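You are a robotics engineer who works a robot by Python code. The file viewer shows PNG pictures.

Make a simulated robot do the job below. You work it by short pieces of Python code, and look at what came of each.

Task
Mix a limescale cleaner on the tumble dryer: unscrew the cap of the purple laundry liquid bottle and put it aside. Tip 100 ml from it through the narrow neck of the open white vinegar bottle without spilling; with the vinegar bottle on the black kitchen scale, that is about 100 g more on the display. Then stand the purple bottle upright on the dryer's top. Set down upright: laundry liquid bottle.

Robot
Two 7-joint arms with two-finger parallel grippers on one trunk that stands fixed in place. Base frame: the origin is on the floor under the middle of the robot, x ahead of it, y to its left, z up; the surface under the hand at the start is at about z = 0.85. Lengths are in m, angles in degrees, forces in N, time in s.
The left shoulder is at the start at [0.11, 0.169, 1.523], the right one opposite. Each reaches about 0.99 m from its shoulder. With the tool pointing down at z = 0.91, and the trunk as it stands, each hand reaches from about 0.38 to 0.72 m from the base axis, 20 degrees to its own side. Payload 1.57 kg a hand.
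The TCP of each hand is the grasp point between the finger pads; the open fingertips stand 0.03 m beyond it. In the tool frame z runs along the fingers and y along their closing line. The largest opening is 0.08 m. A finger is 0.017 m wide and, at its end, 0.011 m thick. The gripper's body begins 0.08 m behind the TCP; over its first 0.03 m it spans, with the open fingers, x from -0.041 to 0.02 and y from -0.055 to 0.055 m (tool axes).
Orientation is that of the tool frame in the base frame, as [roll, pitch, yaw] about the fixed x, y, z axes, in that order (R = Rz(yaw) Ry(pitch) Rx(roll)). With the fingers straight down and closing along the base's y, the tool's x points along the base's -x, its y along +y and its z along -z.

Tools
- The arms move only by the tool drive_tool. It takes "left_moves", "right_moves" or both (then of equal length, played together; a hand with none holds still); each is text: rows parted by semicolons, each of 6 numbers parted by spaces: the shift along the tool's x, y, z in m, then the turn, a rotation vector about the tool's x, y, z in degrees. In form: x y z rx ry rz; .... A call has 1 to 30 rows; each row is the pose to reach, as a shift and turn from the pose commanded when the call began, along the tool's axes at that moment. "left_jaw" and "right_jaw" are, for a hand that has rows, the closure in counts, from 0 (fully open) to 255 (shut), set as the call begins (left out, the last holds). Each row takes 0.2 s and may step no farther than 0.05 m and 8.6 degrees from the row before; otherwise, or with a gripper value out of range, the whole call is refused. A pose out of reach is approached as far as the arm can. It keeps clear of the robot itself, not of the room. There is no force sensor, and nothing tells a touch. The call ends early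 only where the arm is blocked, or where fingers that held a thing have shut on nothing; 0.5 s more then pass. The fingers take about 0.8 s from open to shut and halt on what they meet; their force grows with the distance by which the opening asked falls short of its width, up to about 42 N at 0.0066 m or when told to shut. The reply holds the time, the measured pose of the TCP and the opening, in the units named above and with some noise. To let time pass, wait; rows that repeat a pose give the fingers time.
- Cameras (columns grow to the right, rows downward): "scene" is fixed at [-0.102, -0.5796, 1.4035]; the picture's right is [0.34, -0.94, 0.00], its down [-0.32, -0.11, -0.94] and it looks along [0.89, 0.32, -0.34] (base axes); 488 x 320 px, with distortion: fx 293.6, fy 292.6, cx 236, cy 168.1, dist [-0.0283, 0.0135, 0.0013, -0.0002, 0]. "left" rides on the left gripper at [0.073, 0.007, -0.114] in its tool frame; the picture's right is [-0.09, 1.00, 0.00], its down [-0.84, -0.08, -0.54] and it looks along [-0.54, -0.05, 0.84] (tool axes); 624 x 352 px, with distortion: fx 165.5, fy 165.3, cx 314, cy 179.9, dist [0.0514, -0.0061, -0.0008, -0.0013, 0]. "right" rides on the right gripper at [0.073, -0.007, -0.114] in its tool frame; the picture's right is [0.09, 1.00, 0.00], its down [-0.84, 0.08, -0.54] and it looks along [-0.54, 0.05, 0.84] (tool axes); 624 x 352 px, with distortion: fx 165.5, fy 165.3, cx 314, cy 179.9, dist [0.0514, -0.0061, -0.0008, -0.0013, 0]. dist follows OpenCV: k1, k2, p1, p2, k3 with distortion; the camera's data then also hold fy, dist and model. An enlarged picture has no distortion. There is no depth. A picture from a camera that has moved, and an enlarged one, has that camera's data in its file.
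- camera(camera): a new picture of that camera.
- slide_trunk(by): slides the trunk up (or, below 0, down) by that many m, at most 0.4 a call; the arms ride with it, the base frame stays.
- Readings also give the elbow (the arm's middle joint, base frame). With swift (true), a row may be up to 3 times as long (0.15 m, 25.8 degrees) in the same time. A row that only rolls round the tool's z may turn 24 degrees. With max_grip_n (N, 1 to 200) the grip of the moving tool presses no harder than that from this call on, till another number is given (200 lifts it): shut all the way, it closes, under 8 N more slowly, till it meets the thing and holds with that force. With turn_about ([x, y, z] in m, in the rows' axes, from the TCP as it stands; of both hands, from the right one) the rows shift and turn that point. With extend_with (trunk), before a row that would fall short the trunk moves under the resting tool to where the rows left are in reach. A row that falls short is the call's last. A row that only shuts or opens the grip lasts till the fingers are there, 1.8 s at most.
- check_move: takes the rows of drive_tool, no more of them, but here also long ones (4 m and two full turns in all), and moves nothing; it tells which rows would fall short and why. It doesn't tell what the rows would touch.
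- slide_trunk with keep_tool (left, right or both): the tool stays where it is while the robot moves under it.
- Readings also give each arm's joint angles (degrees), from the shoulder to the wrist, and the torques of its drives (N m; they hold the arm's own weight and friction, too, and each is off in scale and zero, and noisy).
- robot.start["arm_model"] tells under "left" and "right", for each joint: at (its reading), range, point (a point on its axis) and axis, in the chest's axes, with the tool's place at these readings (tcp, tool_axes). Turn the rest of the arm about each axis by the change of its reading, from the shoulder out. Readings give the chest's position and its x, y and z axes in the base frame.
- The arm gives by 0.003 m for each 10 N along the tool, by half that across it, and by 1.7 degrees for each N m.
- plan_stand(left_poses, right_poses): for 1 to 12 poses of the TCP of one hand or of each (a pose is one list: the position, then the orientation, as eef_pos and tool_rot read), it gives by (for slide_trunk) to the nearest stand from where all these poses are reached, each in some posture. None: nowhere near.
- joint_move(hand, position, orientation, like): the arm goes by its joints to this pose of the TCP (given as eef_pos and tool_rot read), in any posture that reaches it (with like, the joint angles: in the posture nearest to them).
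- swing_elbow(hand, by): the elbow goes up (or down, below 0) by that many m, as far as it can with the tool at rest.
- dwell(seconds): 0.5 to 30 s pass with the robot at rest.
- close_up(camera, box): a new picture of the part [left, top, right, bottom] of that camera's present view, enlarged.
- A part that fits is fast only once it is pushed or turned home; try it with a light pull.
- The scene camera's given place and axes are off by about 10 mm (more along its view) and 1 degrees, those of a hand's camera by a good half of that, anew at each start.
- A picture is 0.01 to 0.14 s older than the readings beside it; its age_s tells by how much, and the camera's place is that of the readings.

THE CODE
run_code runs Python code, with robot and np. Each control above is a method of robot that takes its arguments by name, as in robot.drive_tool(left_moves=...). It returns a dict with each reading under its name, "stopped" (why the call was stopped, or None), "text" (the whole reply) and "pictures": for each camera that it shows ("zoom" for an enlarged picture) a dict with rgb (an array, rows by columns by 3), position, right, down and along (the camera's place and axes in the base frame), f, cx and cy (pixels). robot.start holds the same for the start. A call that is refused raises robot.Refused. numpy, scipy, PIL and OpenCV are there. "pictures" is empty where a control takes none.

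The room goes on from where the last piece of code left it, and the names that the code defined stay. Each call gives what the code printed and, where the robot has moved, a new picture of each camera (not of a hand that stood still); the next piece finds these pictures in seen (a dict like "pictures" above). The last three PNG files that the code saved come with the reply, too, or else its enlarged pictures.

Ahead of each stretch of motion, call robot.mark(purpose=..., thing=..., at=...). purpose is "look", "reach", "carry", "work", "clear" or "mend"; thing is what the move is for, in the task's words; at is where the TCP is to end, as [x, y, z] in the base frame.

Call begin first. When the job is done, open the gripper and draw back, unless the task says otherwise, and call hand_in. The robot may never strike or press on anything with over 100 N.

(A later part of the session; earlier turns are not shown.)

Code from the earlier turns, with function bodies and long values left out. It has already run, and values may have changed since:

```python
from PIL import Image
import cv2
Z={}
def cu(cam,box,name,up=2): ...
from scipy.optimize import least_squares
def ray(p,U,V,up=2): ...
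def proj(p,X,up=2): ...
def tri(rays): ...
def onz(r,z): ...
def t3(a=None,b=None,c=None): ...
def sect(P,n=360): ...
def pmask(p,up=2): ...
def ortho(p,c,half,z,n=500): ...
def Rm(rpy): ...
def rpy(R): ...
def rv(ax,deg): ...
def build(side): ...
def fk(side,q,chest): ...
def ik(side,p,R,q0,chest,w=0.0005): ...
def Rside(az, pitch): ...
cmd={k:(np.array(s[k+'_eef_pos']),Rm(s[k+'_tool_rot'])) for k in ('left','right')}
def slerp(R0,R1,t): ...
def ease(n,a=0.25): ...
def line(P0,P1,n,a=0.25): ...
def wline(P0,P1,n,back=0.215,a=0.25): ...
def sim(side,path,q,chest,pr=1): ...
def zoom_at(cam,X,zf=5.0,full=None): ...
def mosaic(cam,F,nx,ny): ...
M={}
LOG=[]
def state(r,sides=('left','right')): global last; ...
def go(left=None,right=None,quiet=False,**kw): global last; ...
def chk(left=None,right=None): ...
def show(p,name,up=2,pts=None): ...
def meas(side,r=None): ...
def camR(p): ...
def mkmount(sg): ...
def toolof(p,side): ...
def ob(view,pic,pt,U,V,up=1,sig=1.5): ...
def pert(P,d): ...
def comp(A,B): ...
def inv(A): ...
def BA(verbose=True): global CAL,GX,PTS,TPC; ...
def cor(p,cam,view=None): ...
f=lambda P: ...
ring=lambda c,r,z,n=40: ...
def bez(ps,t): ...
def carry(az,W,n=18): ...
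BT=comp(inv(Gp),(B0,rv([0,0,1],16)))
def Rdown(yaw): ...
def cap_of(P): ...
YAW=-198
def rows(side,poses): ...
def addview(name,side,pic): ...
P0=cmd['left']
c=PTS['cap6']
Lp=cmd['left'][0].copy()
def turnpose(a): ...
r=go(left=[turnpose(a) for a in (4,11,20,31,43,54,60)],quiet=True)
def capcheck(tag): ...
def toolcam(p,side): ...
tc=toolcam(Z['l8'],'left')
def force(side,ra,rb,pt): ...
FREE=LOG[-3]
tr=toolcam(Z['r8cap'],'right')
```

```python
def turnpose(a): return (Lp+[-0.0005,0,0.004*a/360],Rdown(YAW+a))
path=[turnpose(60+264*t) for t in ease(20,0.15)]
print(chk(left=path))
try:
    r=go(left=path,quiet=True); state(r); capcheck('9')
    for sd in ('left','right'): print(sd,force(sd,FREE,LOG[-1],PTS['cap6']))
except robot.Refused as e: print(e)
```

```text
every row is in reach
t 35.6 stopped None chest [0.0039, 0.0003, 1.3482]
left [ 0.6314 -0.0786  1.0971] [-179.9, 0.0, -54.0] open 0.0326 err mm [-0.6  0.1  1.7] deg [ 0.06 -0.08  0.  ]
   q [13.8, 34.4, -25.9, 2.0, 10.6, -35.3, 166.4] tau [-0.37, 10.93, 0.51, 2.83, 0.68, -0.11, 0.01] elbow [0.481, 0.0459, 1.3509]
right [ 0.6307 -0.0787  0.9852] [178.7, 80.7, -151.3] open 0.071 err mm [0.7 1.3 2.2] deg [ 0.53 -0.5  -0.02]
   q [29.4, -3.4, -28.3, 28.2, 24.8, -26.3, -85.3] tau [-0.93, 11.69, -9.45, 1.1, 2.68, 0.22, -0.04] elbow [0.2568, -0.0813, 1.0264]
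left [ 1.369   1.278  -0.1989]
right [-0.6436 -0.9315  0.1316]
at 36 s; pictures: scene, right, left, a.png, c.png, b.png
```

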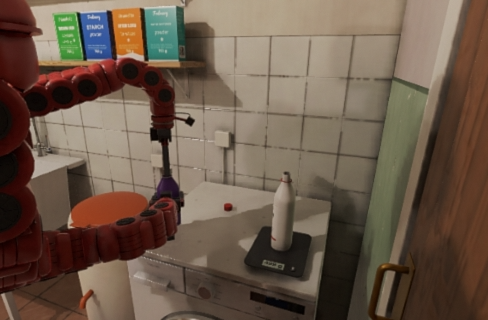

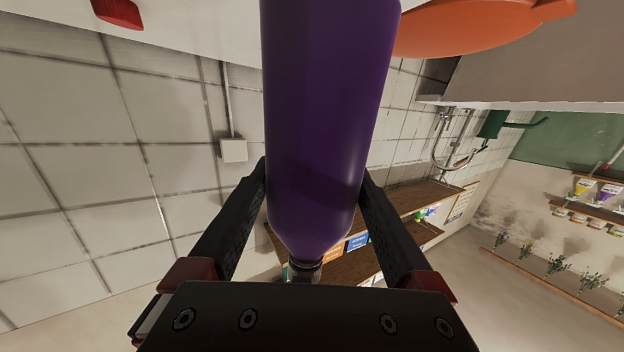

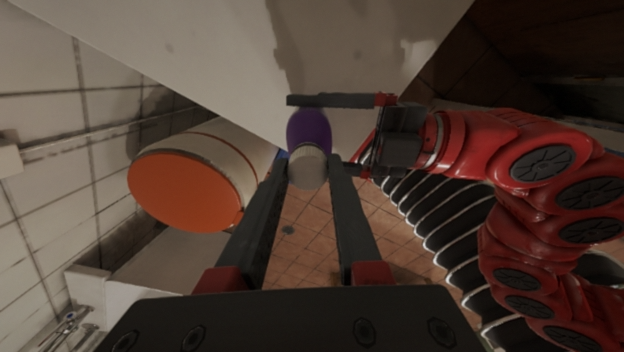

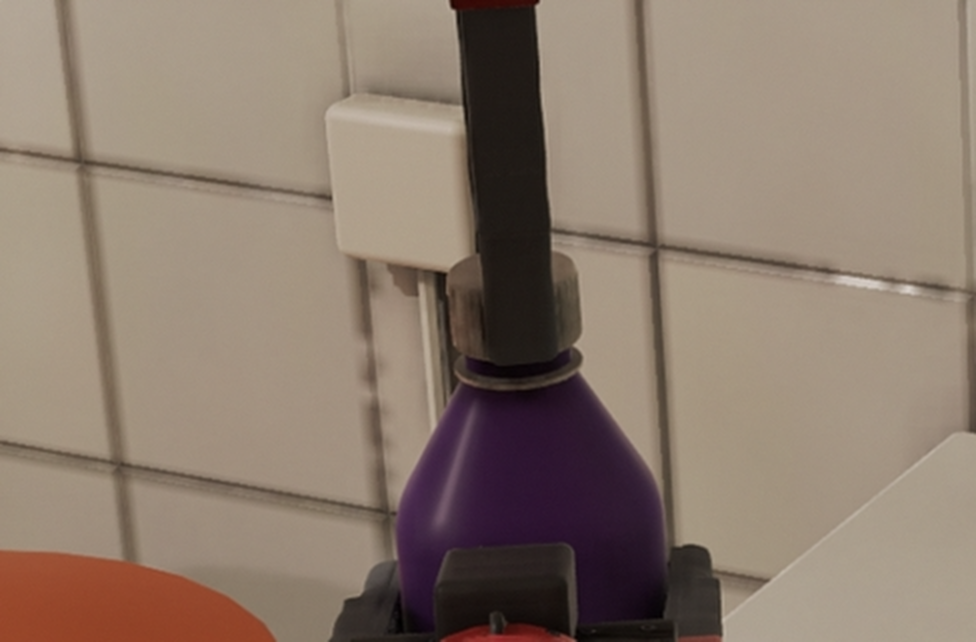

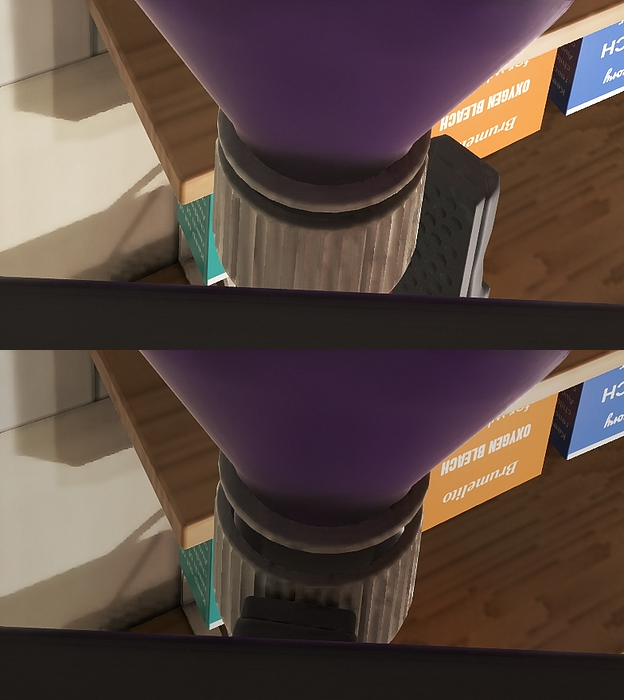

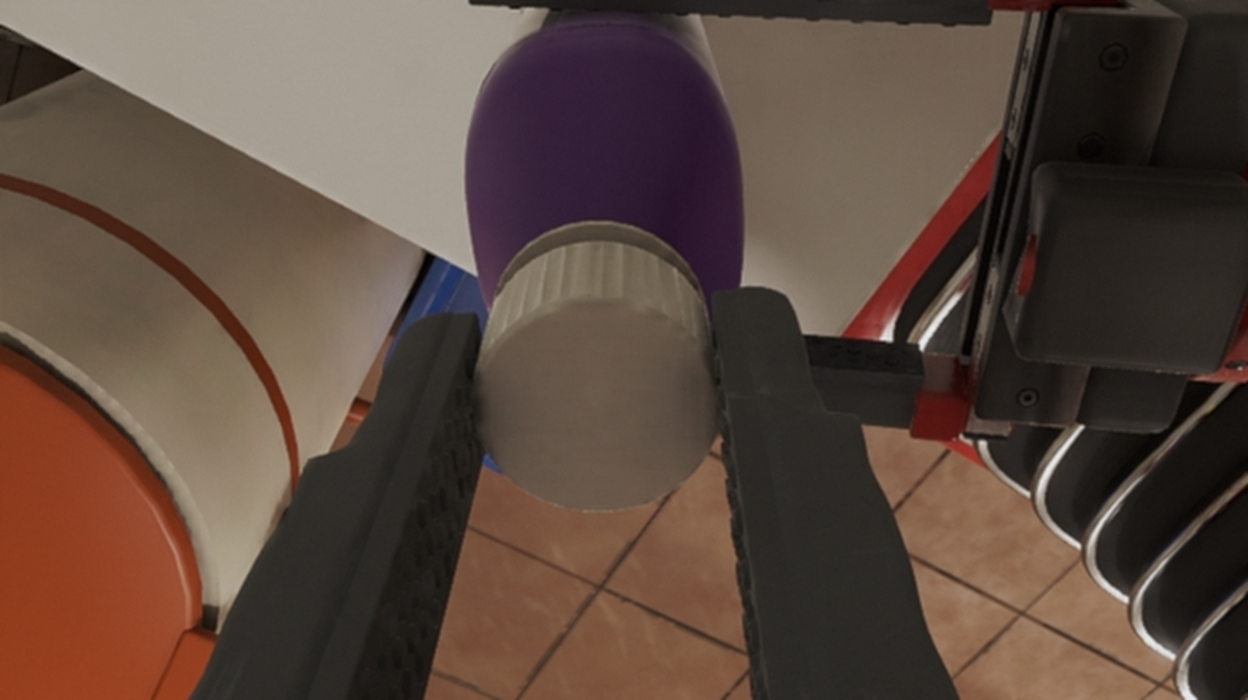

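```python
P0=cmd['left']
r=go(left=line(P0,(P0[0]+[0,0,0.003],P0[1]),2),quiet=True); state(r); capcheck('10')
for sd in ('left','right'): print(sd,force(sd,FREE,LOG[-1],PTS['cap6']))
Image.fromarray(np.vstack([Z['r9cap']['rgb'],Z['r10cap']['rgb']])).save('c.png')
```

```text
t 36.4 stopped None chest [0.0039, 0.0003, 1.3482]
left [ 0.6319 -0.0796  1.1003] [-180.0, 0.1, -54.0] open 0.0326 err mm [-0.1 -0.9  1.9] deg [0.08 0.06 0.  ]
   q [13.3, 34.5, -25.5, 2.1, 10.7, -35.5, 166.2] tau [-0.39, 11.92, 1.59, 3.52, 0.16, 0.63, -0.08] elbow [0.4747, 0.0492, 1.3543]
right [ 0.6311 -0.0784  0.9851] [178.9, 80.3, -151.3] open 0.071 err mm [1.1 1.6 2.1] deg [ 0.31 -0.17 -0.22]
   q [29.2, -3.4, -28.3, 28.3, 24.4, -26.3, -85.0] tau [-0.33, 10.91, -10.12, 1.92, 2.61, 0.23, 0.03] elbow [0.2568, -0.0813, 1.0264]
left [-0.1714  0.9182 -0.1412]
right [ 0.385  -0.3158  0.2795]
at 36 s; pictures: scene, left, a.png, b.png, c.png
```

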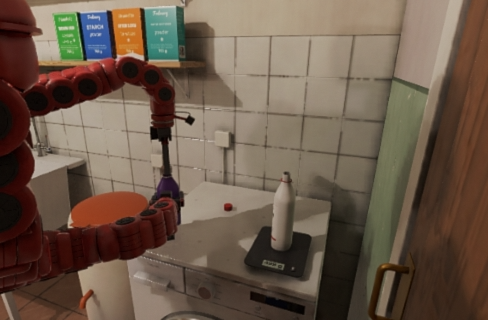

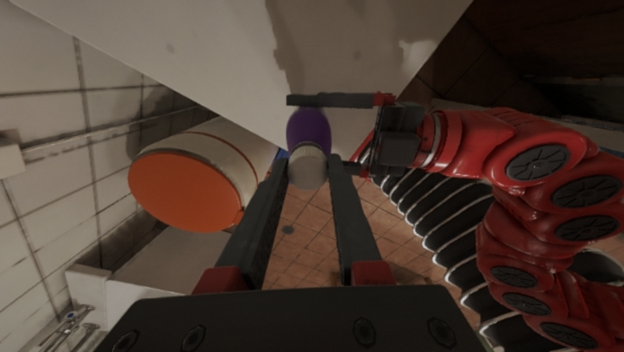

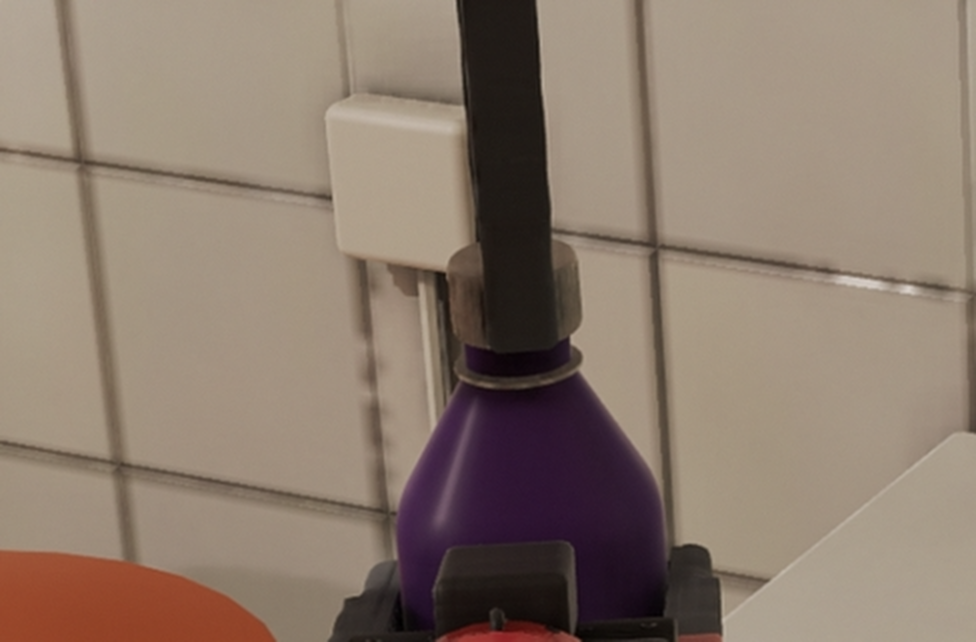

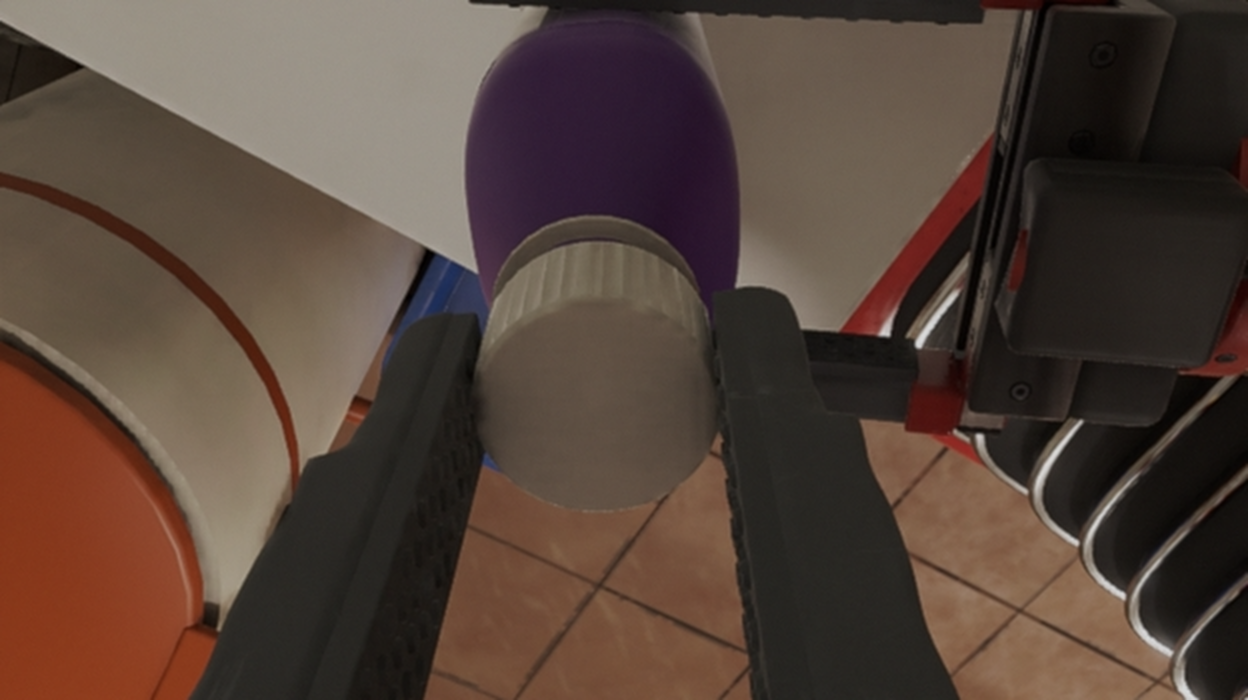

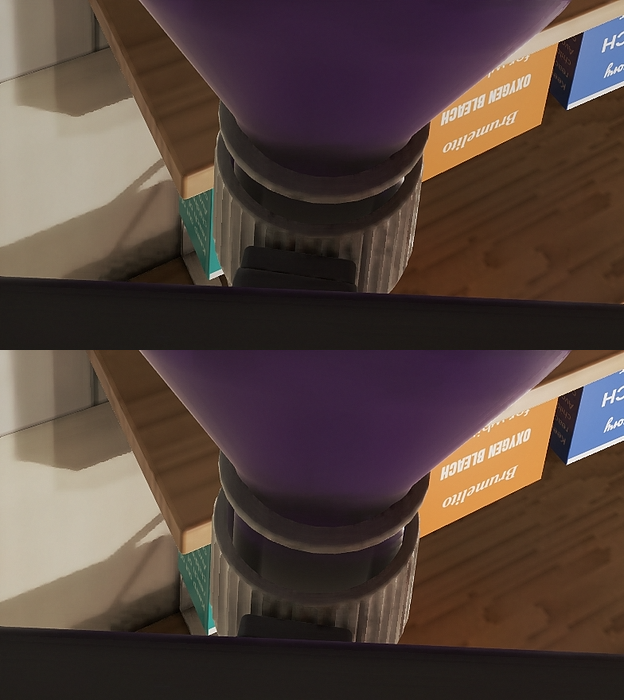

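```python
P0=cmd['left']; CP=np.array([0.61,-0.048,0.881])
robot.mark(purpose='carry',thing='cap of the purple laundry liquid bottle',at=[float(v) for v in CP])
T1=np.array([0.612,-0.048,1.138])
path=[]
for t in ease(9):
    u=max(0,(t-0.45)/0.55); u=u*u*(2-u)
    z=P0[0][2]+(T1[2]-P0[0][2])*np.sin(t*np.pi/2)
    path.append((np.r_[P0[0][:2]+(T1-P0[0])[:2]*u,z],Rdown(126-8*u)))
print(np.array([p for p,_ in path]))
k=chk(left=path);print(k)
if 'every' in k:
    r=go(left=path,quiet=True); state(r)
    c=cap_of(meas('right'))
    Z['s11']=zoom_at('scene',c,6); Z['l11']=zoom_at('left',c,4)
    Z['r11']=robot.close_up(camera='right',box=[252,235,356,293])['pictures']['zoom']
    for k,cam,nm in (('s11','scene','a'),('l11','left','b'),('r11','right','c')): show(Z[k],nm)
    addview('l11','left',Z['l11']); addview('r11','right',Z['r11'])
```

```text
[[ 0.632  -0.0787  1.1004]
 [ 0.632  -0.0787  1.1065]
 [ 0.632  -0.0787  1.1151]
 [ 0.632  -0.0787  1.123 ]
 [ 0.6302 -0.0759  1.1295]
 [ 0.6246 -0.0674  1.1343]
 [ 0.6177 -0.0567  1.1372]
 [ 0.6133 -0.0499  1.1379]
 [ 0.612  -0.048   1.138 ]]
every row is in reach
t 38.7 stopped None chest [0.0038, 0.0005, 1.3482]
left [ 0.6114 -0.0479  1.1395] [179.9, 0.0, -62.1] open 0.0326 err mm [-0.6  0.1  1.5] deg [-0.05  0.09 -0.1 ]
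   q [24.9, 33.7, -31.1, 6.3, 11.2, -39.9, 160.4] tau [-0.08, 9.62, 1.8, 2.84, 0.11, -0.11, -0.08] elbow [0.4678, 0.0846, 1.3522]
right [ 0.6311 -0.0782  0.9849] [179.4, 80.3, -150.7] open 0.071 err mm [1.1 1.8 1.9] deg [ 0.24 -0.21 -0.11]
   q [29.1, -3.4, -28.3, 28.3, 24.4, -26.3, -85.1] tau [0.12, 11.96, -10.0, 2.58, 2.75, 0.6, 0.06] elbow [0.2568, -0.0813, 1.0264]
l11 [ 0.6113 -0.0472  1.1408] [ 0.6114 -0.0479  1.1395]
r11 [ 0.6298 -0.0791  0.9854] [ 0.6311 -0.0782  0.9849]
at 39 s; pictures: scene, left, a.png, b.png, c.png
```

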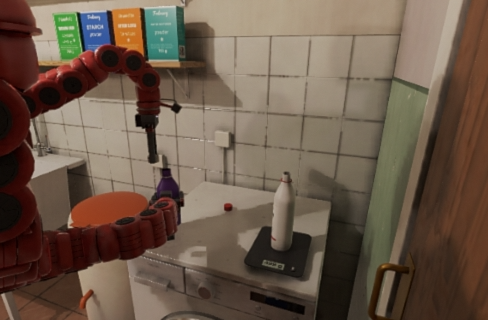

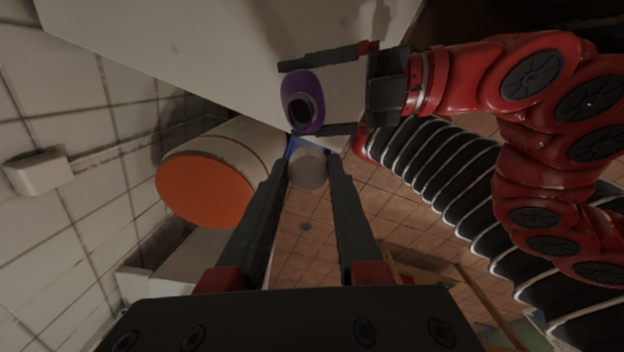

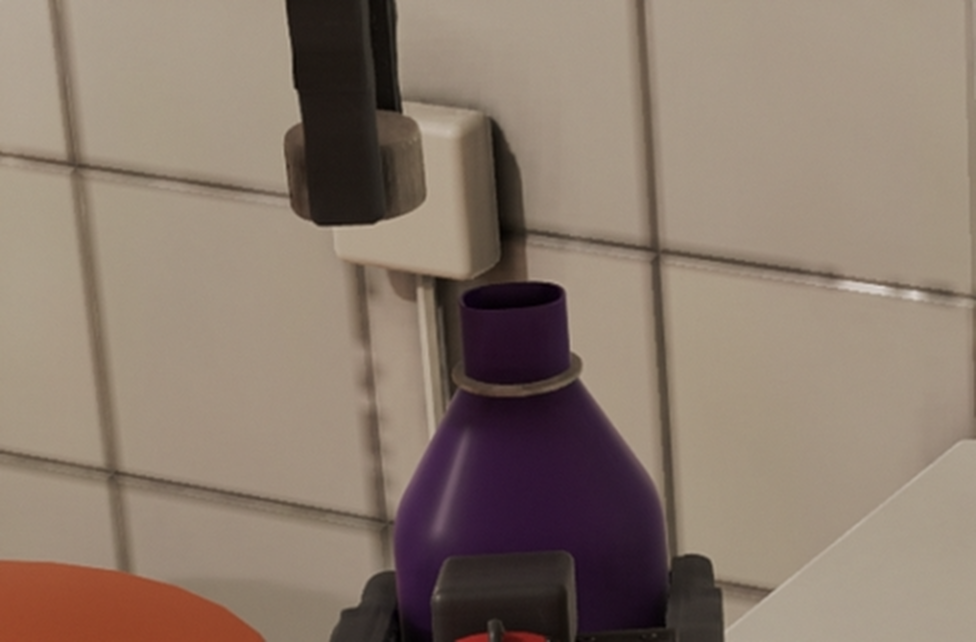

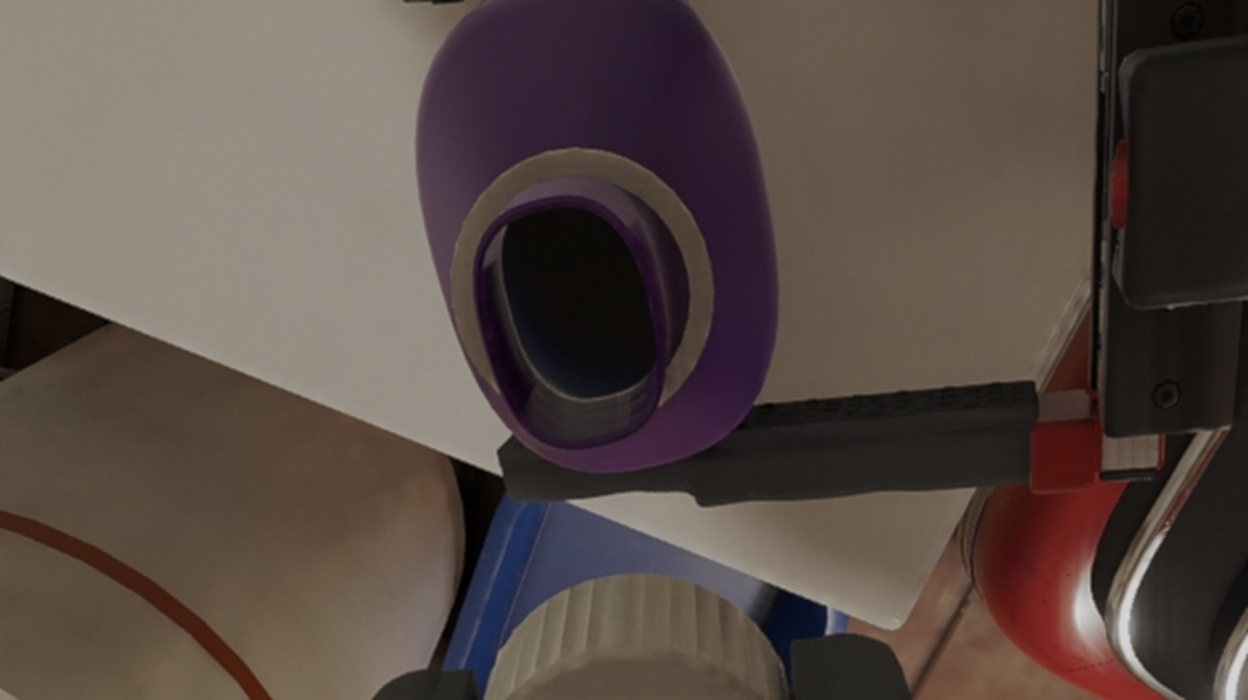

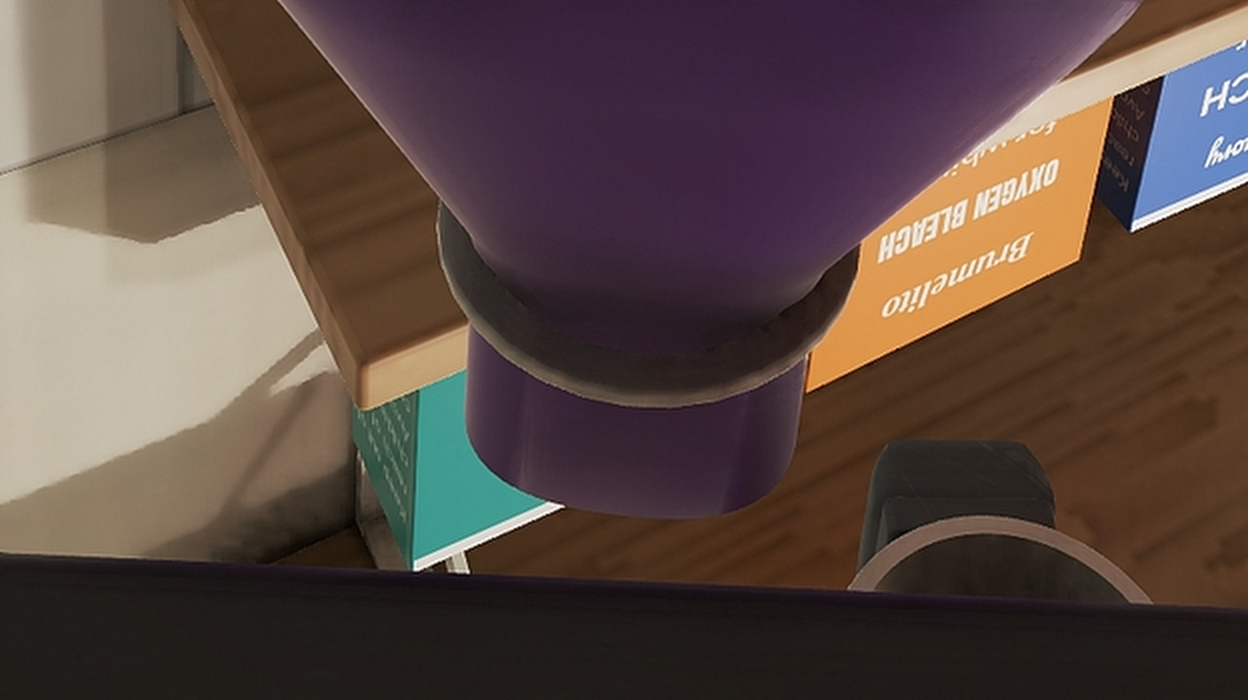

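```python
BA(False)
def rimfit(data,x0,Rb=np.eye(3),fixe=None):
    def curve(P):
        xy=sect([0,0,P[3],P[4],P[5],P[6]],1440); return np.c_[xy,np.zeros(len(xy))]@Rb.T+P[:3]
    def f(P):
        C=curve(P); out=[]
        for pic,uvs,sg in data:
            q=proj(pic,C); a=q; b=np.roll(q,-1,0); cen=q.mean(0)
            for uv in uvs:
                uv=np.array(uv,float); t=np.clip(((uv-a)*(b-a)).sum(1)/(((b-a)**2).sum(1)+1e-12),0,1); cp=a+(b-a)*t[:,None]
                d=np.linalg.norm(cp-uv,axis=1); i=d.argmin(); out.append(d[i]*np.sign((uv-cp[i])@(cp[i]-cen))/sg)
        return np.r_[out,(P[6]-3)/0.3]
    rr=least_squares(f,x0,x_scale=[.001]*5+[.05,.3],diff_step=None); return rr.x,rr.fun,curve(rr.x)
Vl,Vs,Vr=cor(Z['l11'],'left','l11'),cor(Z['s11'],'scene'),cor(Z['r11'],'right','r11')
data=[(Vl,[(560,195),(520,203),(490,226),(475,270),(484,345),(505,405),(535,438),(575,448),(620,440),(653,418),(668,360),(662,300),(642,236),(605,204)],2),
(Vs,[(461,299),(480,286),(515,281),(550,282),(566,291),(550,304),(515,309),(480,309)],1.5),
(Vr,[(470,446),(490,473),(530,494),(590,509),(660,517),(720,514),(765,499),(790,470)],2)]
Rb=comp(TPC['r11'],BT)[1]
P,res,C=rimfit(data,np.r_[c-[0,0,.003],.0105,.014,0,3],Rb); print(P,np.degrees(P[5]),np.round(res,1))
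show(Vl,'a',pts=C[::30]);show(Vs,'b',pts=C[::60]);show(Vr,'c',pts=C[::30])
MT=comp(inv(TPC['r11']),(P[:3],Rb@rv([0,0,1],np.degrees(P[5])))); PM=P.copy(); print(MT, comp(inv(BT),MT)[0])
```

```text
[ 0.6324 -0.077   1.0783  0.0106  0.0139 -0.0555  2.8156] -3.177092242055042 [-0.2  0.4 -0.6 -0.3  0.7  0.5  0.   0.3  0.3 -0.3 -0.7  0.4  0.2 -2.4 -1.2 -1.3 -0.5 -1.3 -0.5 -0.1  0.4 -0.3  1.9  0.8 -0.8 -0.4  0.4  0.1  0.6 -0.1 -0.6]
(array([-0.0923,  0.0006, -0.0132]), array([[-0.1747,  0.0141, -0.9845],
       [ 0.0504,  0.9987,  0.0054],
       [ 0.9833, -0.0486, -0.1752]])) [0.0012 0.0003 0.1978]
at 39 s; pictures: a.png, b.png, c.png
```

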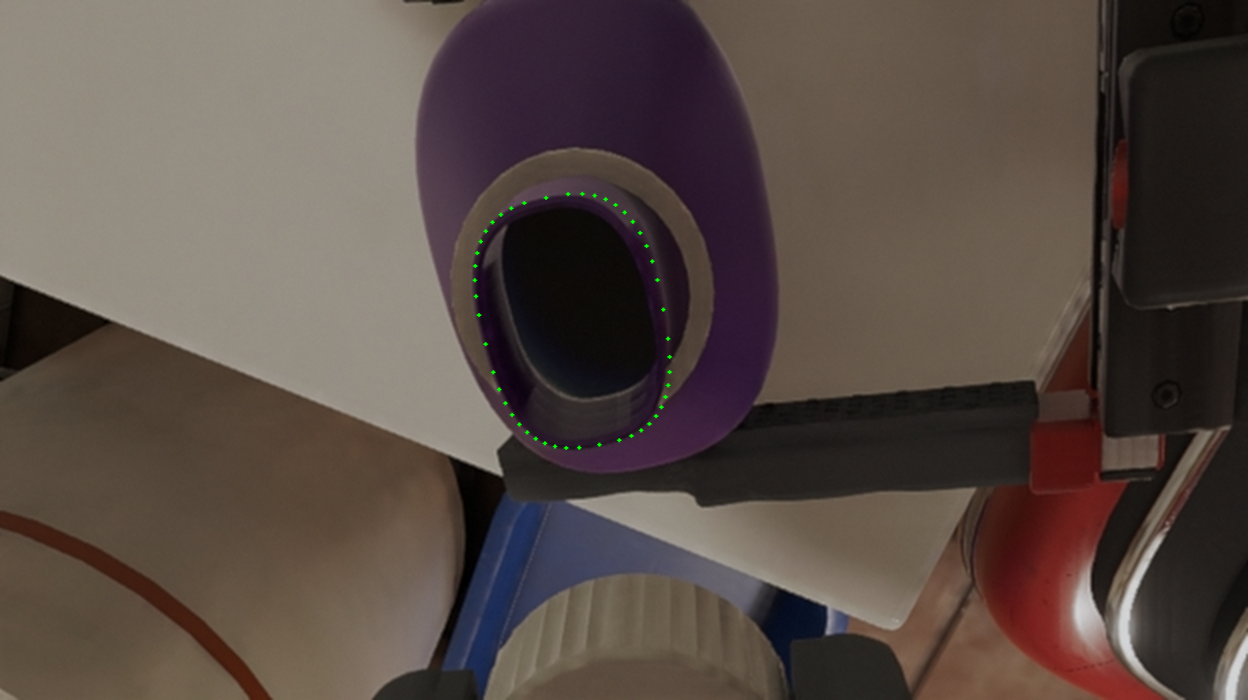

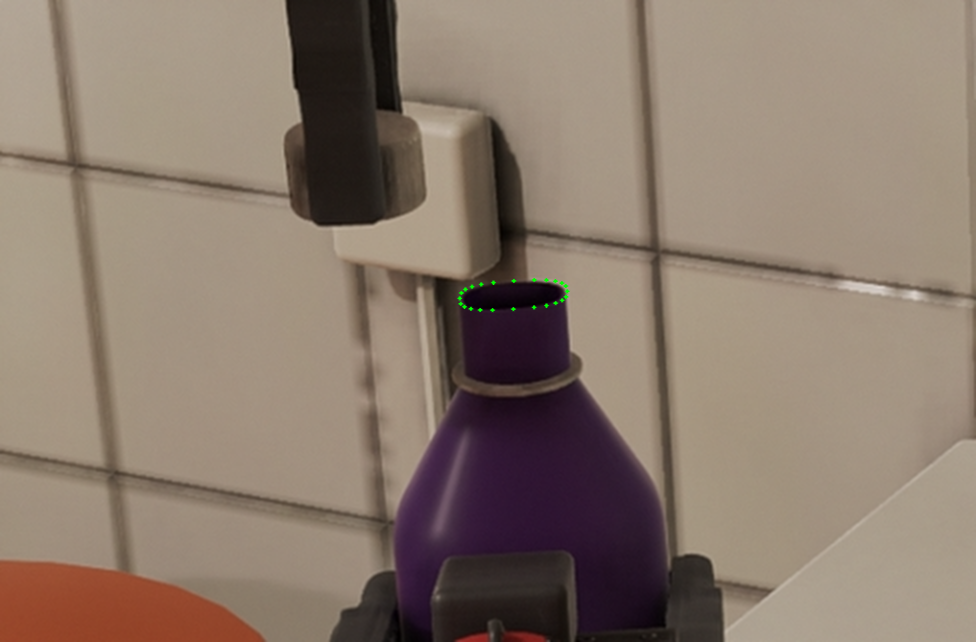

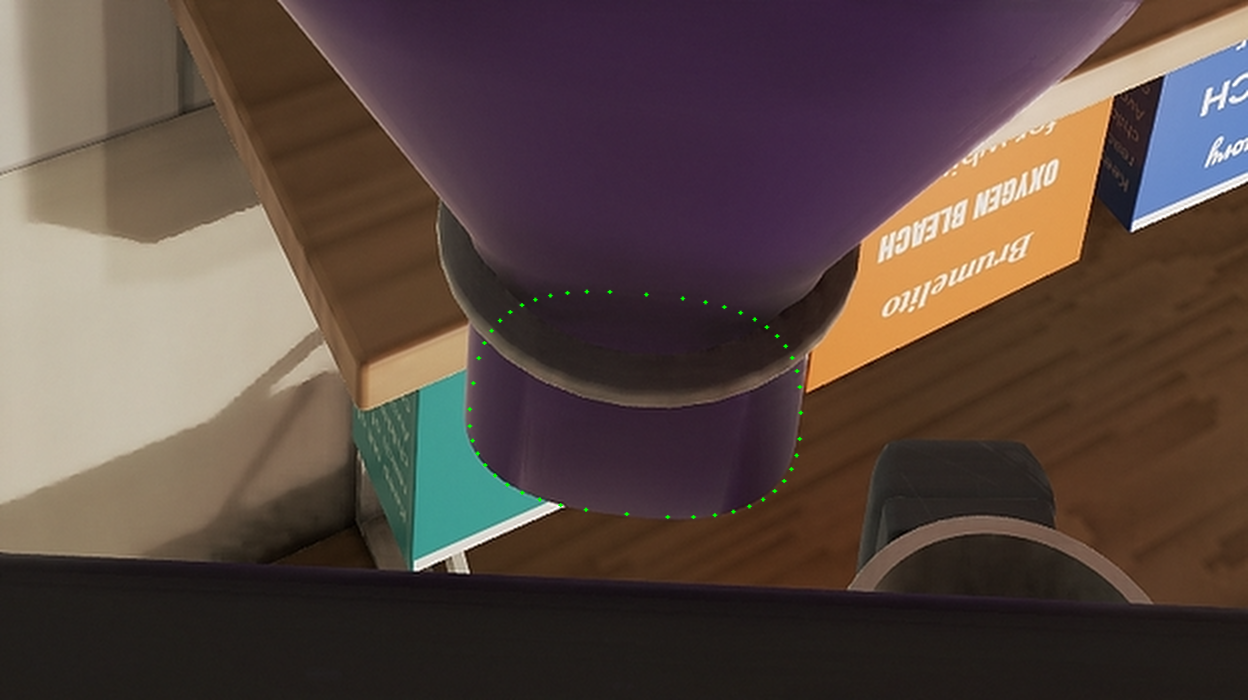

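```python
Vs,Vr=cor(Z['s_vin'],'scene'),cor(Z['r_vin'],'right','r0')
data=[(Vs,[(451,103),(458,85),(480,77),(510,78),(535,83),(543,97),(533,116),(505,121),(470,116)],1.5),
(Vr,[(203,340),(215,319),(260,314),(320,331),(400,385),(460,455),(494,520),(490,555),(450,563),(390,550),(320,503),(250,428),(215,378)],2)]
PV,res,CV=rimfit(data,np.r_[PTS['vin'],.014,.0105,0,3]); print(PV,np.round(res,1))
def prof(pic,axis,uvs,up=2):
    for uv in uvs:
        o,d=ray(pic,*uv,up=up); d2=d[:2]/np.linalg.norm(d[:2]); n=np.array([-d2[1],d2[0]])
        tt=((axis-o)[:2]@d2)/np.linalg.norm(d[:2]); print(uv,round((o-axis)[:2]@n,4),round(o[2]+tt*d[2]-0.85,4))
prof(cor(Z['s_purple'],'scene'),PTS['cap'],[(390,262),(393,235),(402,212),(430,168),(457,130),(598,262),(595,230),(585,205),(547,133),(450,120),(550,122)])
prof(cor(M['r2'],'right','r2'),PTS['cap'],[(859,492),(864,510),(895,570),(1011,500),(1003,522),(959,574)],1)
print('vin'); prof(Vs,PV[:3],[(420,175),(562,183),(437,200),(548,207),(390,283),(355,355),(346,400),(598,335),(604,375)])
im=Z['l11']['rgb'][70:250,210:370].astype(float); Image.fromarray(cv2.resize(np.clip(im*5,0,255).astype(np.uint8),None,fx=4,fy=4)).save('a.png')
```

```text
[ 0.6704 -0.4523  1.1061  0.014   0.0104  0.0459  2.5581] [ 0.6  0.9  0.6  0.8  1.9  0.5  1.3  0.6  0.2 -0.1  0.1  0.2 -1.1  0.   0.6 -0.9 -0.2  0.2 -0.4 -1.2 -0.5 -0.1 -1.5]
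(390, 262) 0.0358 0.1244
(393, 235) 0.035 0.1345
(402, 212) 0.0322 0.143
(430, 168) 0.023 0.1594
(457, 130) 0.0141 0.1735
(598, 262) -0.0359 0.1274
(595, 230) -0.0343 0.1392
(585, 205) -0.0305 0.1482
(547, 133) -0.0165 0.1737
(450, 120) 0.0166 0.1771
(550, 122) -0.0174 0.1777
(859, 492) -0.0357 0.1332
(864, 510) -0.0332 0.1421
(895, 570) -0.0171 0.1741
(1011, 500) 0.0359 0.1307
(1003, 522) 0.0336 0.1421
(959, 574) 0.0154 0.1735
vin
(420, 175) 0.017 0.2349
(562, 183) -0.0169 0.2357
(437, 200) 0.0125 0.2286
(548, 207) -0.014 0.2292
(390, 283) 0.0225 0.2058
(355, 355) 0.0299 0.1857
(346, 400) 0.0315 0.1732
(598, 335) -0.0285 0.1968
(604, 375) -0.0308 0.1863
at 39 s; pictures: a.png
```

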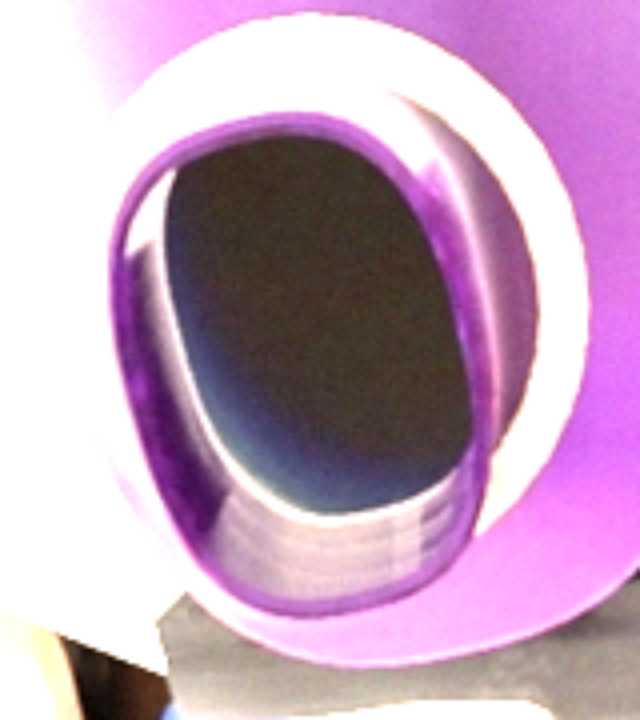

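```python
PZ=[0,0.005,0.13,0.142,0.1594,0.174,0.178,0.198]; PA=[0.032,0.0353,0.0353,0.033,0.024,0.0152,0.014,0.0139]
gx,gy,gz=np.meshgrid(np.arange(-.028,.028,.001)+.0005,np.arange(-.036,.036,.0005)+.00025,np.arange(0.002,.198,.001)+.0005,indexing='ij')
a_=np.interp(gz,PZ,PA); ins=(np.abs(gx/(a_*0.755-.0012))**2.8+np.abs(gy/(a_-.0012))**2.8)<1
Yv,Zv=gy[ins],gz[ins]; print('capacity',ins.sum()*0.5e-3)
def Vol(th,head=0):
    t=np.radians(th); return ((Yv+0.0127)*np.sin(t)+(Zv-0.198)*np.cos(t)<head).sum()*0.5e-3
print([(t,round(Vol(t))) for t in (30,45,55,60,65,70,72,74,76,78,80,82,84,86,88,90,92,95)])
VM=PV[:3].copy(); PSI=-25
LIPT=comp(MT,(np.array([0,-0.0139,0]),np.eye(3)))
def pourpose(th,back,h,psi=None,off=np.zeros(3)):
    psi=PSI if psi is None else psi
    Rb=rv([0,0,1],psi)@rv([1,0,0],th)
    lip=VM+rv([0,0,1],psi)@np.array([0,back,h])+off
    return comp((lip,Rb),inv(LIPT))
from scipy.spatial import cKDTree
VZ=np.array([0.02,0.173,0.186,0.206,0.229,0.234,0.2561])+0.85; VB=[0.0315,0.0315,0.0305,0.0235,0.0132,0.0106,0.0104]
vs=[np.c_[sect([VM[0],VM[1],np.interp(z,VZ,VB)*1.345,np.interp(z,VZ,VB),0.03,2.8],120),np.full(120,z)] for z in np.r_[np.arange(0.87,1.07,0.003),np.arange(1.07,1.106,0.001),1.1061]]
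vs.append(ring(VM,0.017,1.0853,80)); VT=cKDTree(np.vstack(vs))
bs=[np.c_[sect([0,0,np.interp(z,PZ,PA)*0.755,np.interp(z,PZ,PA),0,2.8],90),np.full(90,z-0.198)] for z in np.r_[np.arange(0,0.17,0.004),np.arange(0.17,0.1981,0.001)]]
bs.append(ring([0,0],0.017,-0.0205,60)); BS=np.vstack(bs)@MT[1].T+MT[0]
box=lambda x,y,z:np.array([[a,b,c] for a in np.linspace(*x,5) for b in np.linspace(*y,5) for c in np.linspace(*z,12)])
HS=np.vstack([box((-.009,.009),(-.052,-.035),(-.08,.03)),box((-.009,.009),(.035,.052),(-.08,.03)),box((-.041,.02),(-.06,.06),(-.13,-.07)),box((-.045,.045),(-.045,.045),(-.26,-.13)),box((0,.095),(-.022,.01),(-.15,-.1))])
def clear(P): return round(VT.query(BS@P[1].T+P[0])[0].min(),4),round(VT.query(HS@P[1].T+P[0])[0].min(),4),round(min((BS@P[1].T+P[0])[:,2].min(),(HS@P[1].T+P[0])[:,2].min()),3)
for th,h in ((50,0.02),(55,.016),(60,0.012),(65,0.009),(70,0.007),(75,0.006),(80,0.005),(85,0.0045),(90,0.004)):
    P=pourpose(th,0.004,h); print(th,h,P[0],clear(P))
for k,uv,up in (('r0',(1234,126),1),('r0',(1060,686),1)): print(onz(ray(cor(M[k],'right',k),*uv,up=1),0.85))
```

```text
capacity 474.748
[(30, 472), (45, 470), (55, 462), (60, 451), (65, 436), (70, 411), (72, 396), (74, 378), (76, 355), (78, 326), (80, 293), (82, 260), (84, 227), (86, 195), (88, 162), (90, 132), (92, 98), (95, 55)]
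50 0.02 [ 0.7031 -0.3745  1.0768] (np.float64(0.0073), np.float64(0.0112), np.float64(0.985))
55 0.016 [ 0.7048 -0.3709  1.08  ] (np.float64(0.0072), np.float64(0.0181), np.float64(0.994))
60 0.012 [ 0.7062 -0.3679  1.0835] (np.float64(0.0063), np.float64(0.0248), np.float64(1.003))
65 0.009 [ 0.7074 -0.3655  1.0883] (np.float64(0.0047), np.float64(0.0315), np.float64(1.014))
70 0.007 [ 0.7082 -0.3637  1.0943] (np.float64(0.0038), np.float64(0.0383), np.float64(1.027))
75 0.006 [ 0.7088 -0.3625  1.1014] (np.float64(0.0037), np.float64(0.044), np.float64(1.042))
80 0.005 [ 0.709  -0.362   1.1086] (np.float64(0.0035), np.float64(0.047), np.float64(1.052))
85 0.0045 [ 0.7089 -0.3621  1.1163] (np.float64(0.0037), np.float64(0.0505), np.float64(1.06))
90 0.004 [ 0.7086 -0.3629  1.124 ] (np.float64(0.0039), np.float64(0.0539), np.float64(1.067))
[0.5076 0.0155 0.85  ]
[1.0723 0.0182 0.85  ]
at 39 s; pictures: none, as the robot has not moved
```

```python
n=24
P0=cmd['right']; P1=pourpose(52,0.008,0.024)
B0w=comp(P0,MT)[1]; psi0=np.degrees(np.arctan2(B0w[1,0],B0w[0,0])); print(psi0)
sm=lambda x:(lambda u:u*u*(3-2*u))(np.clip(x,0,1))
E0=P0[1]@pourpose(0,0,0,psi0)[1].T
pr=[]
for i,t in enumerate(ease(n,0.3)):
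    u=(i+1)/n
    R=slerp(E0,np.eye(3),t)@pourpose(52*sm((u-0.35)/0.65),0,0,psi0+(PSI-psi0)*sm(u/0.9))[1]
    pr.append((bez([P0[0],[0.68,-0.19,1.02],[0.715,-0.30,P1[0][2]+0.002],P1[0]],t),R))
L0=cmd['left']
pl=[L0]*7+line(L0,(CP+[0,0,0.001],Rdown(65)),n-7,0.4)
LS=np.vstack([box((-.017,.017),(-.035,.035),(-.08,.032)),box((-.041,.02),(-.06,.06),(-.13,-.07)),box((0,.095),(-.01,.022),(-.15,-.095))])
for a,b in zip(pr,pl):
    d=cKDTree(LS@b[1].T+b[0]).query(np.vstack([BS,HS])@a[1].T+a[0])[0].min()
    print(np.round(a[0],3),[float(x) for x in clear(a)],np.round(b[0],3),round(d,3))
print(chk(left=pl,right=pr))
print(chk(right=pr+[pourpose(t,0.004,0.005) for t in (60,68,76,84,92,100)]))
q,pp=sim('right',pr+[pourpose(t,0.004,0.005) for t in (60,68,76,84,92,100)],last['right_joint angles'],np.array(last['chest position']),4); print(pp[-1][8:])
```

```text
32.88648923421537
[ 0.631 -0.081  0.983] [0.3064, 0.2463, 0.878] [ 0.612 -0.048  1.138] 0.03
[ 0.632 -0.085  0.985] [0.3021, 0.2441, 0.88] [ 0.612 -0.048  1.138] 0.03
[ 0.636 -0.092  0.987] [0.295, 0.2403, 0.882] [ 0.612 -0.048  1.138] 0.032
[ 0.64  -0.102  0.991] [0.2851, 0.2348, 0.886] [ 0.612 -0.048  1.138] 0.037
[ 0.645 -0.114  0.995] [0.2724, 0.2272, 0.89] [ 0.612 -0.048  1.138] 0.046
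[ 0.651 -0.129  1.001] [0.2571, 0.2169, 0.896] [ 0.612 -0.048  1.138] 0.056
[ 0.658 -0.147  1.008] [0.2392, 0.2036, 0.903] [ 0.612 -0.048  1.138] 0.053
[ 0.666 -0.166  1.016] [0.2197, 0.1881, 0.911] [ 0.612 -0.048  1.136] 0.054
[ 0.673 -0.185  1.024] [0.2008, 0.173, 0.919] [ 0.612 -0.048  1.131] 0.061
[ 0.679 -0.203  1.032] [0.1822, 0.1589, 0.927] [ 0.612 -0.048  1.121] 0.074
[ 0.685 -0.222  1.04 ] [0.1644, 0.1456, 0.934] [ 0.612 -0.048  1.108] 0.088
[ 0.69  -0.24   1.048] [0.147, 0.1302, 0.94] [ 0.612 -0.048  1.092] 0.084
[ 0.695 -0.258  1.055] [0.1302, 0.1132, 0.946] [ 0.611 -0.048  1.072] 0.067
[ 0.699 -0.275  1.062] [0.1143, 0.097, 0.952] [ 0.611 -0.048  1.048] 0.066
[ 0.702 -0.291  1.068] [0.0992, 0.0819, 0.958] [ 0.611 -0.048  1.023] 0.065
[ 0.704 -0.307  1.073] [0.0845, 0.068, 0.964] [ 0.611 -0.048  0.997] 0.074
[ 0.706 -0.323  1.077] [0.0702, 0.0551, 0.971] [ 0.611 -0.048  0.972] 0.08
[ 0.707 -0.336  1.08 ] [0.057, 0.0443, 0.976] [ 0.611 -0.048  0.948] 0.087
[ 0.707 -0.347  1.082] [0.0456, 0.0358, 0.981] [ 0.61  -0.048  0.928] 0.09
[ 0.707 -0.355  1.083] [0.0347, 0.0294, 0.985] [ 0.61  -0.048  0.912] 0.093
[ 0.706 -0.361  1.084] [0.0257, 0.0247, 0.989] [ 0.61  -0.048  0.899] 0.097
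[ 0.706 -0.366  1.084] [0.0191, 0.0217, 0.991] [ 0.61  -0.048  0.889] 0.101
[ 0.706 -0.369  1.084] [0.015, 0.02, 0.993] [ 0.61  -0.048  0.884] 0.105
[ 0.706 -0.369  1.084] [0.0136, 0.0195, 0.994] [ 0.61  -0.048  0.882] 0.107
every row is in reach
every row is in reach
1 [ 0.631 -0.081  0.983] [ 30.  -3. -28.  28.  24. -26. -85.] 0.0 0.0 elbow [ 0.261 -0.085  1.025] low [ 0.498 -0.157  1.01 ]
5 [ 0.645 -0.114  0.995] [ 29.  -3. -29.  28.  21. -24. -83.] 0.0 0.0 elbow [ 0.266 -0.083  1.033] low [ 0.504 -0.172  1.022]
9 [ 0.673 -0.185  1.024] [ 29.  -1. -31.  29.  11. -20. -76.] 0.0 0.0 elbow [ 0.287 -0.088  1.052] low [ 0.522 -0.207  1.051]
13 [ 0.695 -0.258  1.055] [ 33.   0. -36.  28.  -3. -16. -61.] 0.0 0.0 elbow [ 0.316 -0.094  1.085] low [ 0.543 -0.242  1.083]
17 [ 0.706 -0.323  1.077] [ 38.   2. -36.  26. -12. -14. -31.] 0.0 0.0 elbow [ 0.338 -0.116  1.095] low [ 0.287 -0.09   1.093]
21 [ 0.706 -0.361  1.084] [ 44.   2. -36.  25. -12. -13. -13.] 0.0 0.0 elbow [ 0.347 -0.136  1.096] low [ 0.297 -0.108  1.094]
25 [ 0.706 -0.368  1.077] [ 48.   2. -36.  24.  -4. -13.  -8.] 0.0 0.0 elbow [ 0.346 -0.146  1.09 ] low [ 0.346 -0.146  1.09 ]
29 [ 0.708 -0.363  1.128] [ 45.   3. -36.  26.  -1. -15.  23.] 0.0 0.0 elbow [ 0.35  -0.149  1.102] low [ 0.302 -0.118  1.097]
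30 [ 0.707 -0.366  1.141] [ 45.   3. -36.  26.   0. -15.  31.] 0.0 0.0 elbow [ 0.351 -0.152  1.105] low [ 0.304 -0.12   1.099]
[[ 0.3036 -0.1203  1.099 ]
 [ 0.3513 -0.152   1.1048]
 [ 0.3802 -0.1998  1.1183]
 [ 0.4078 -0.2452  1.1312]
 [ 0.4488 -0.2844  1.1405]
 [ 0.4989 -0.3123  1.1447]
 [ 0.557  -0.3273  1.1437]]
at 39 s; pictures: scene
```

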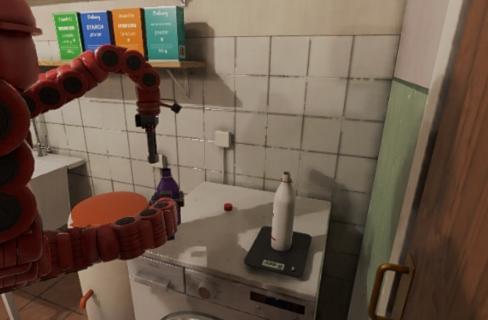

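```python
r=go(left=pl,right=pr)
Z['s12c']=zoom_at('scene',CP-[0,0,0.01],6); show(cor(Z['s12c'],'scene'),'a',pts=ring(meas('left')[0],0.017,0.85))
Z['l12']=robot.close_up(camera='left',box=[208,105,416,222])['pictures']['zoom']; show(Z['l12'],'b')
```

```text
t 44.1 stopped None chest [0.0042, -0.0002, 1.3481]
left [ 0.6071 -0.0482  0.8844] [-179.9, -0.4, -114.9] open 0.0325 err mm [-2.9 -0.2  2.4] deg [-0.4   0.08  0.1 ]
   q [19.3, 29.1, -28.8, -4.4, -2.2, -23.5, 104.1] tau [-0.06, 10.72, -0.06, 2.27, 0.05, -0.01, -0.07] elbow [0.471, 0.0618, 1.2279]
right [ 0.7064 -0.3698  1.0857] [100.4, 36.6, 77.5] open 0.071 err mm [ 0.9 -0.4  2. ] deg [-0.1  -0.04 -0.01]
   q [38.1, 3.5, -29.2, 26.6, -7.9, -14.3, 2.2] tau [0.59, 16.61, -8.51, 3.46, 1.48, 1.82, 0.17] elbow [0.3448, -0.1494, 1.0712]
at 44 s; pictures: scene, right, left, a.png, b.png
```

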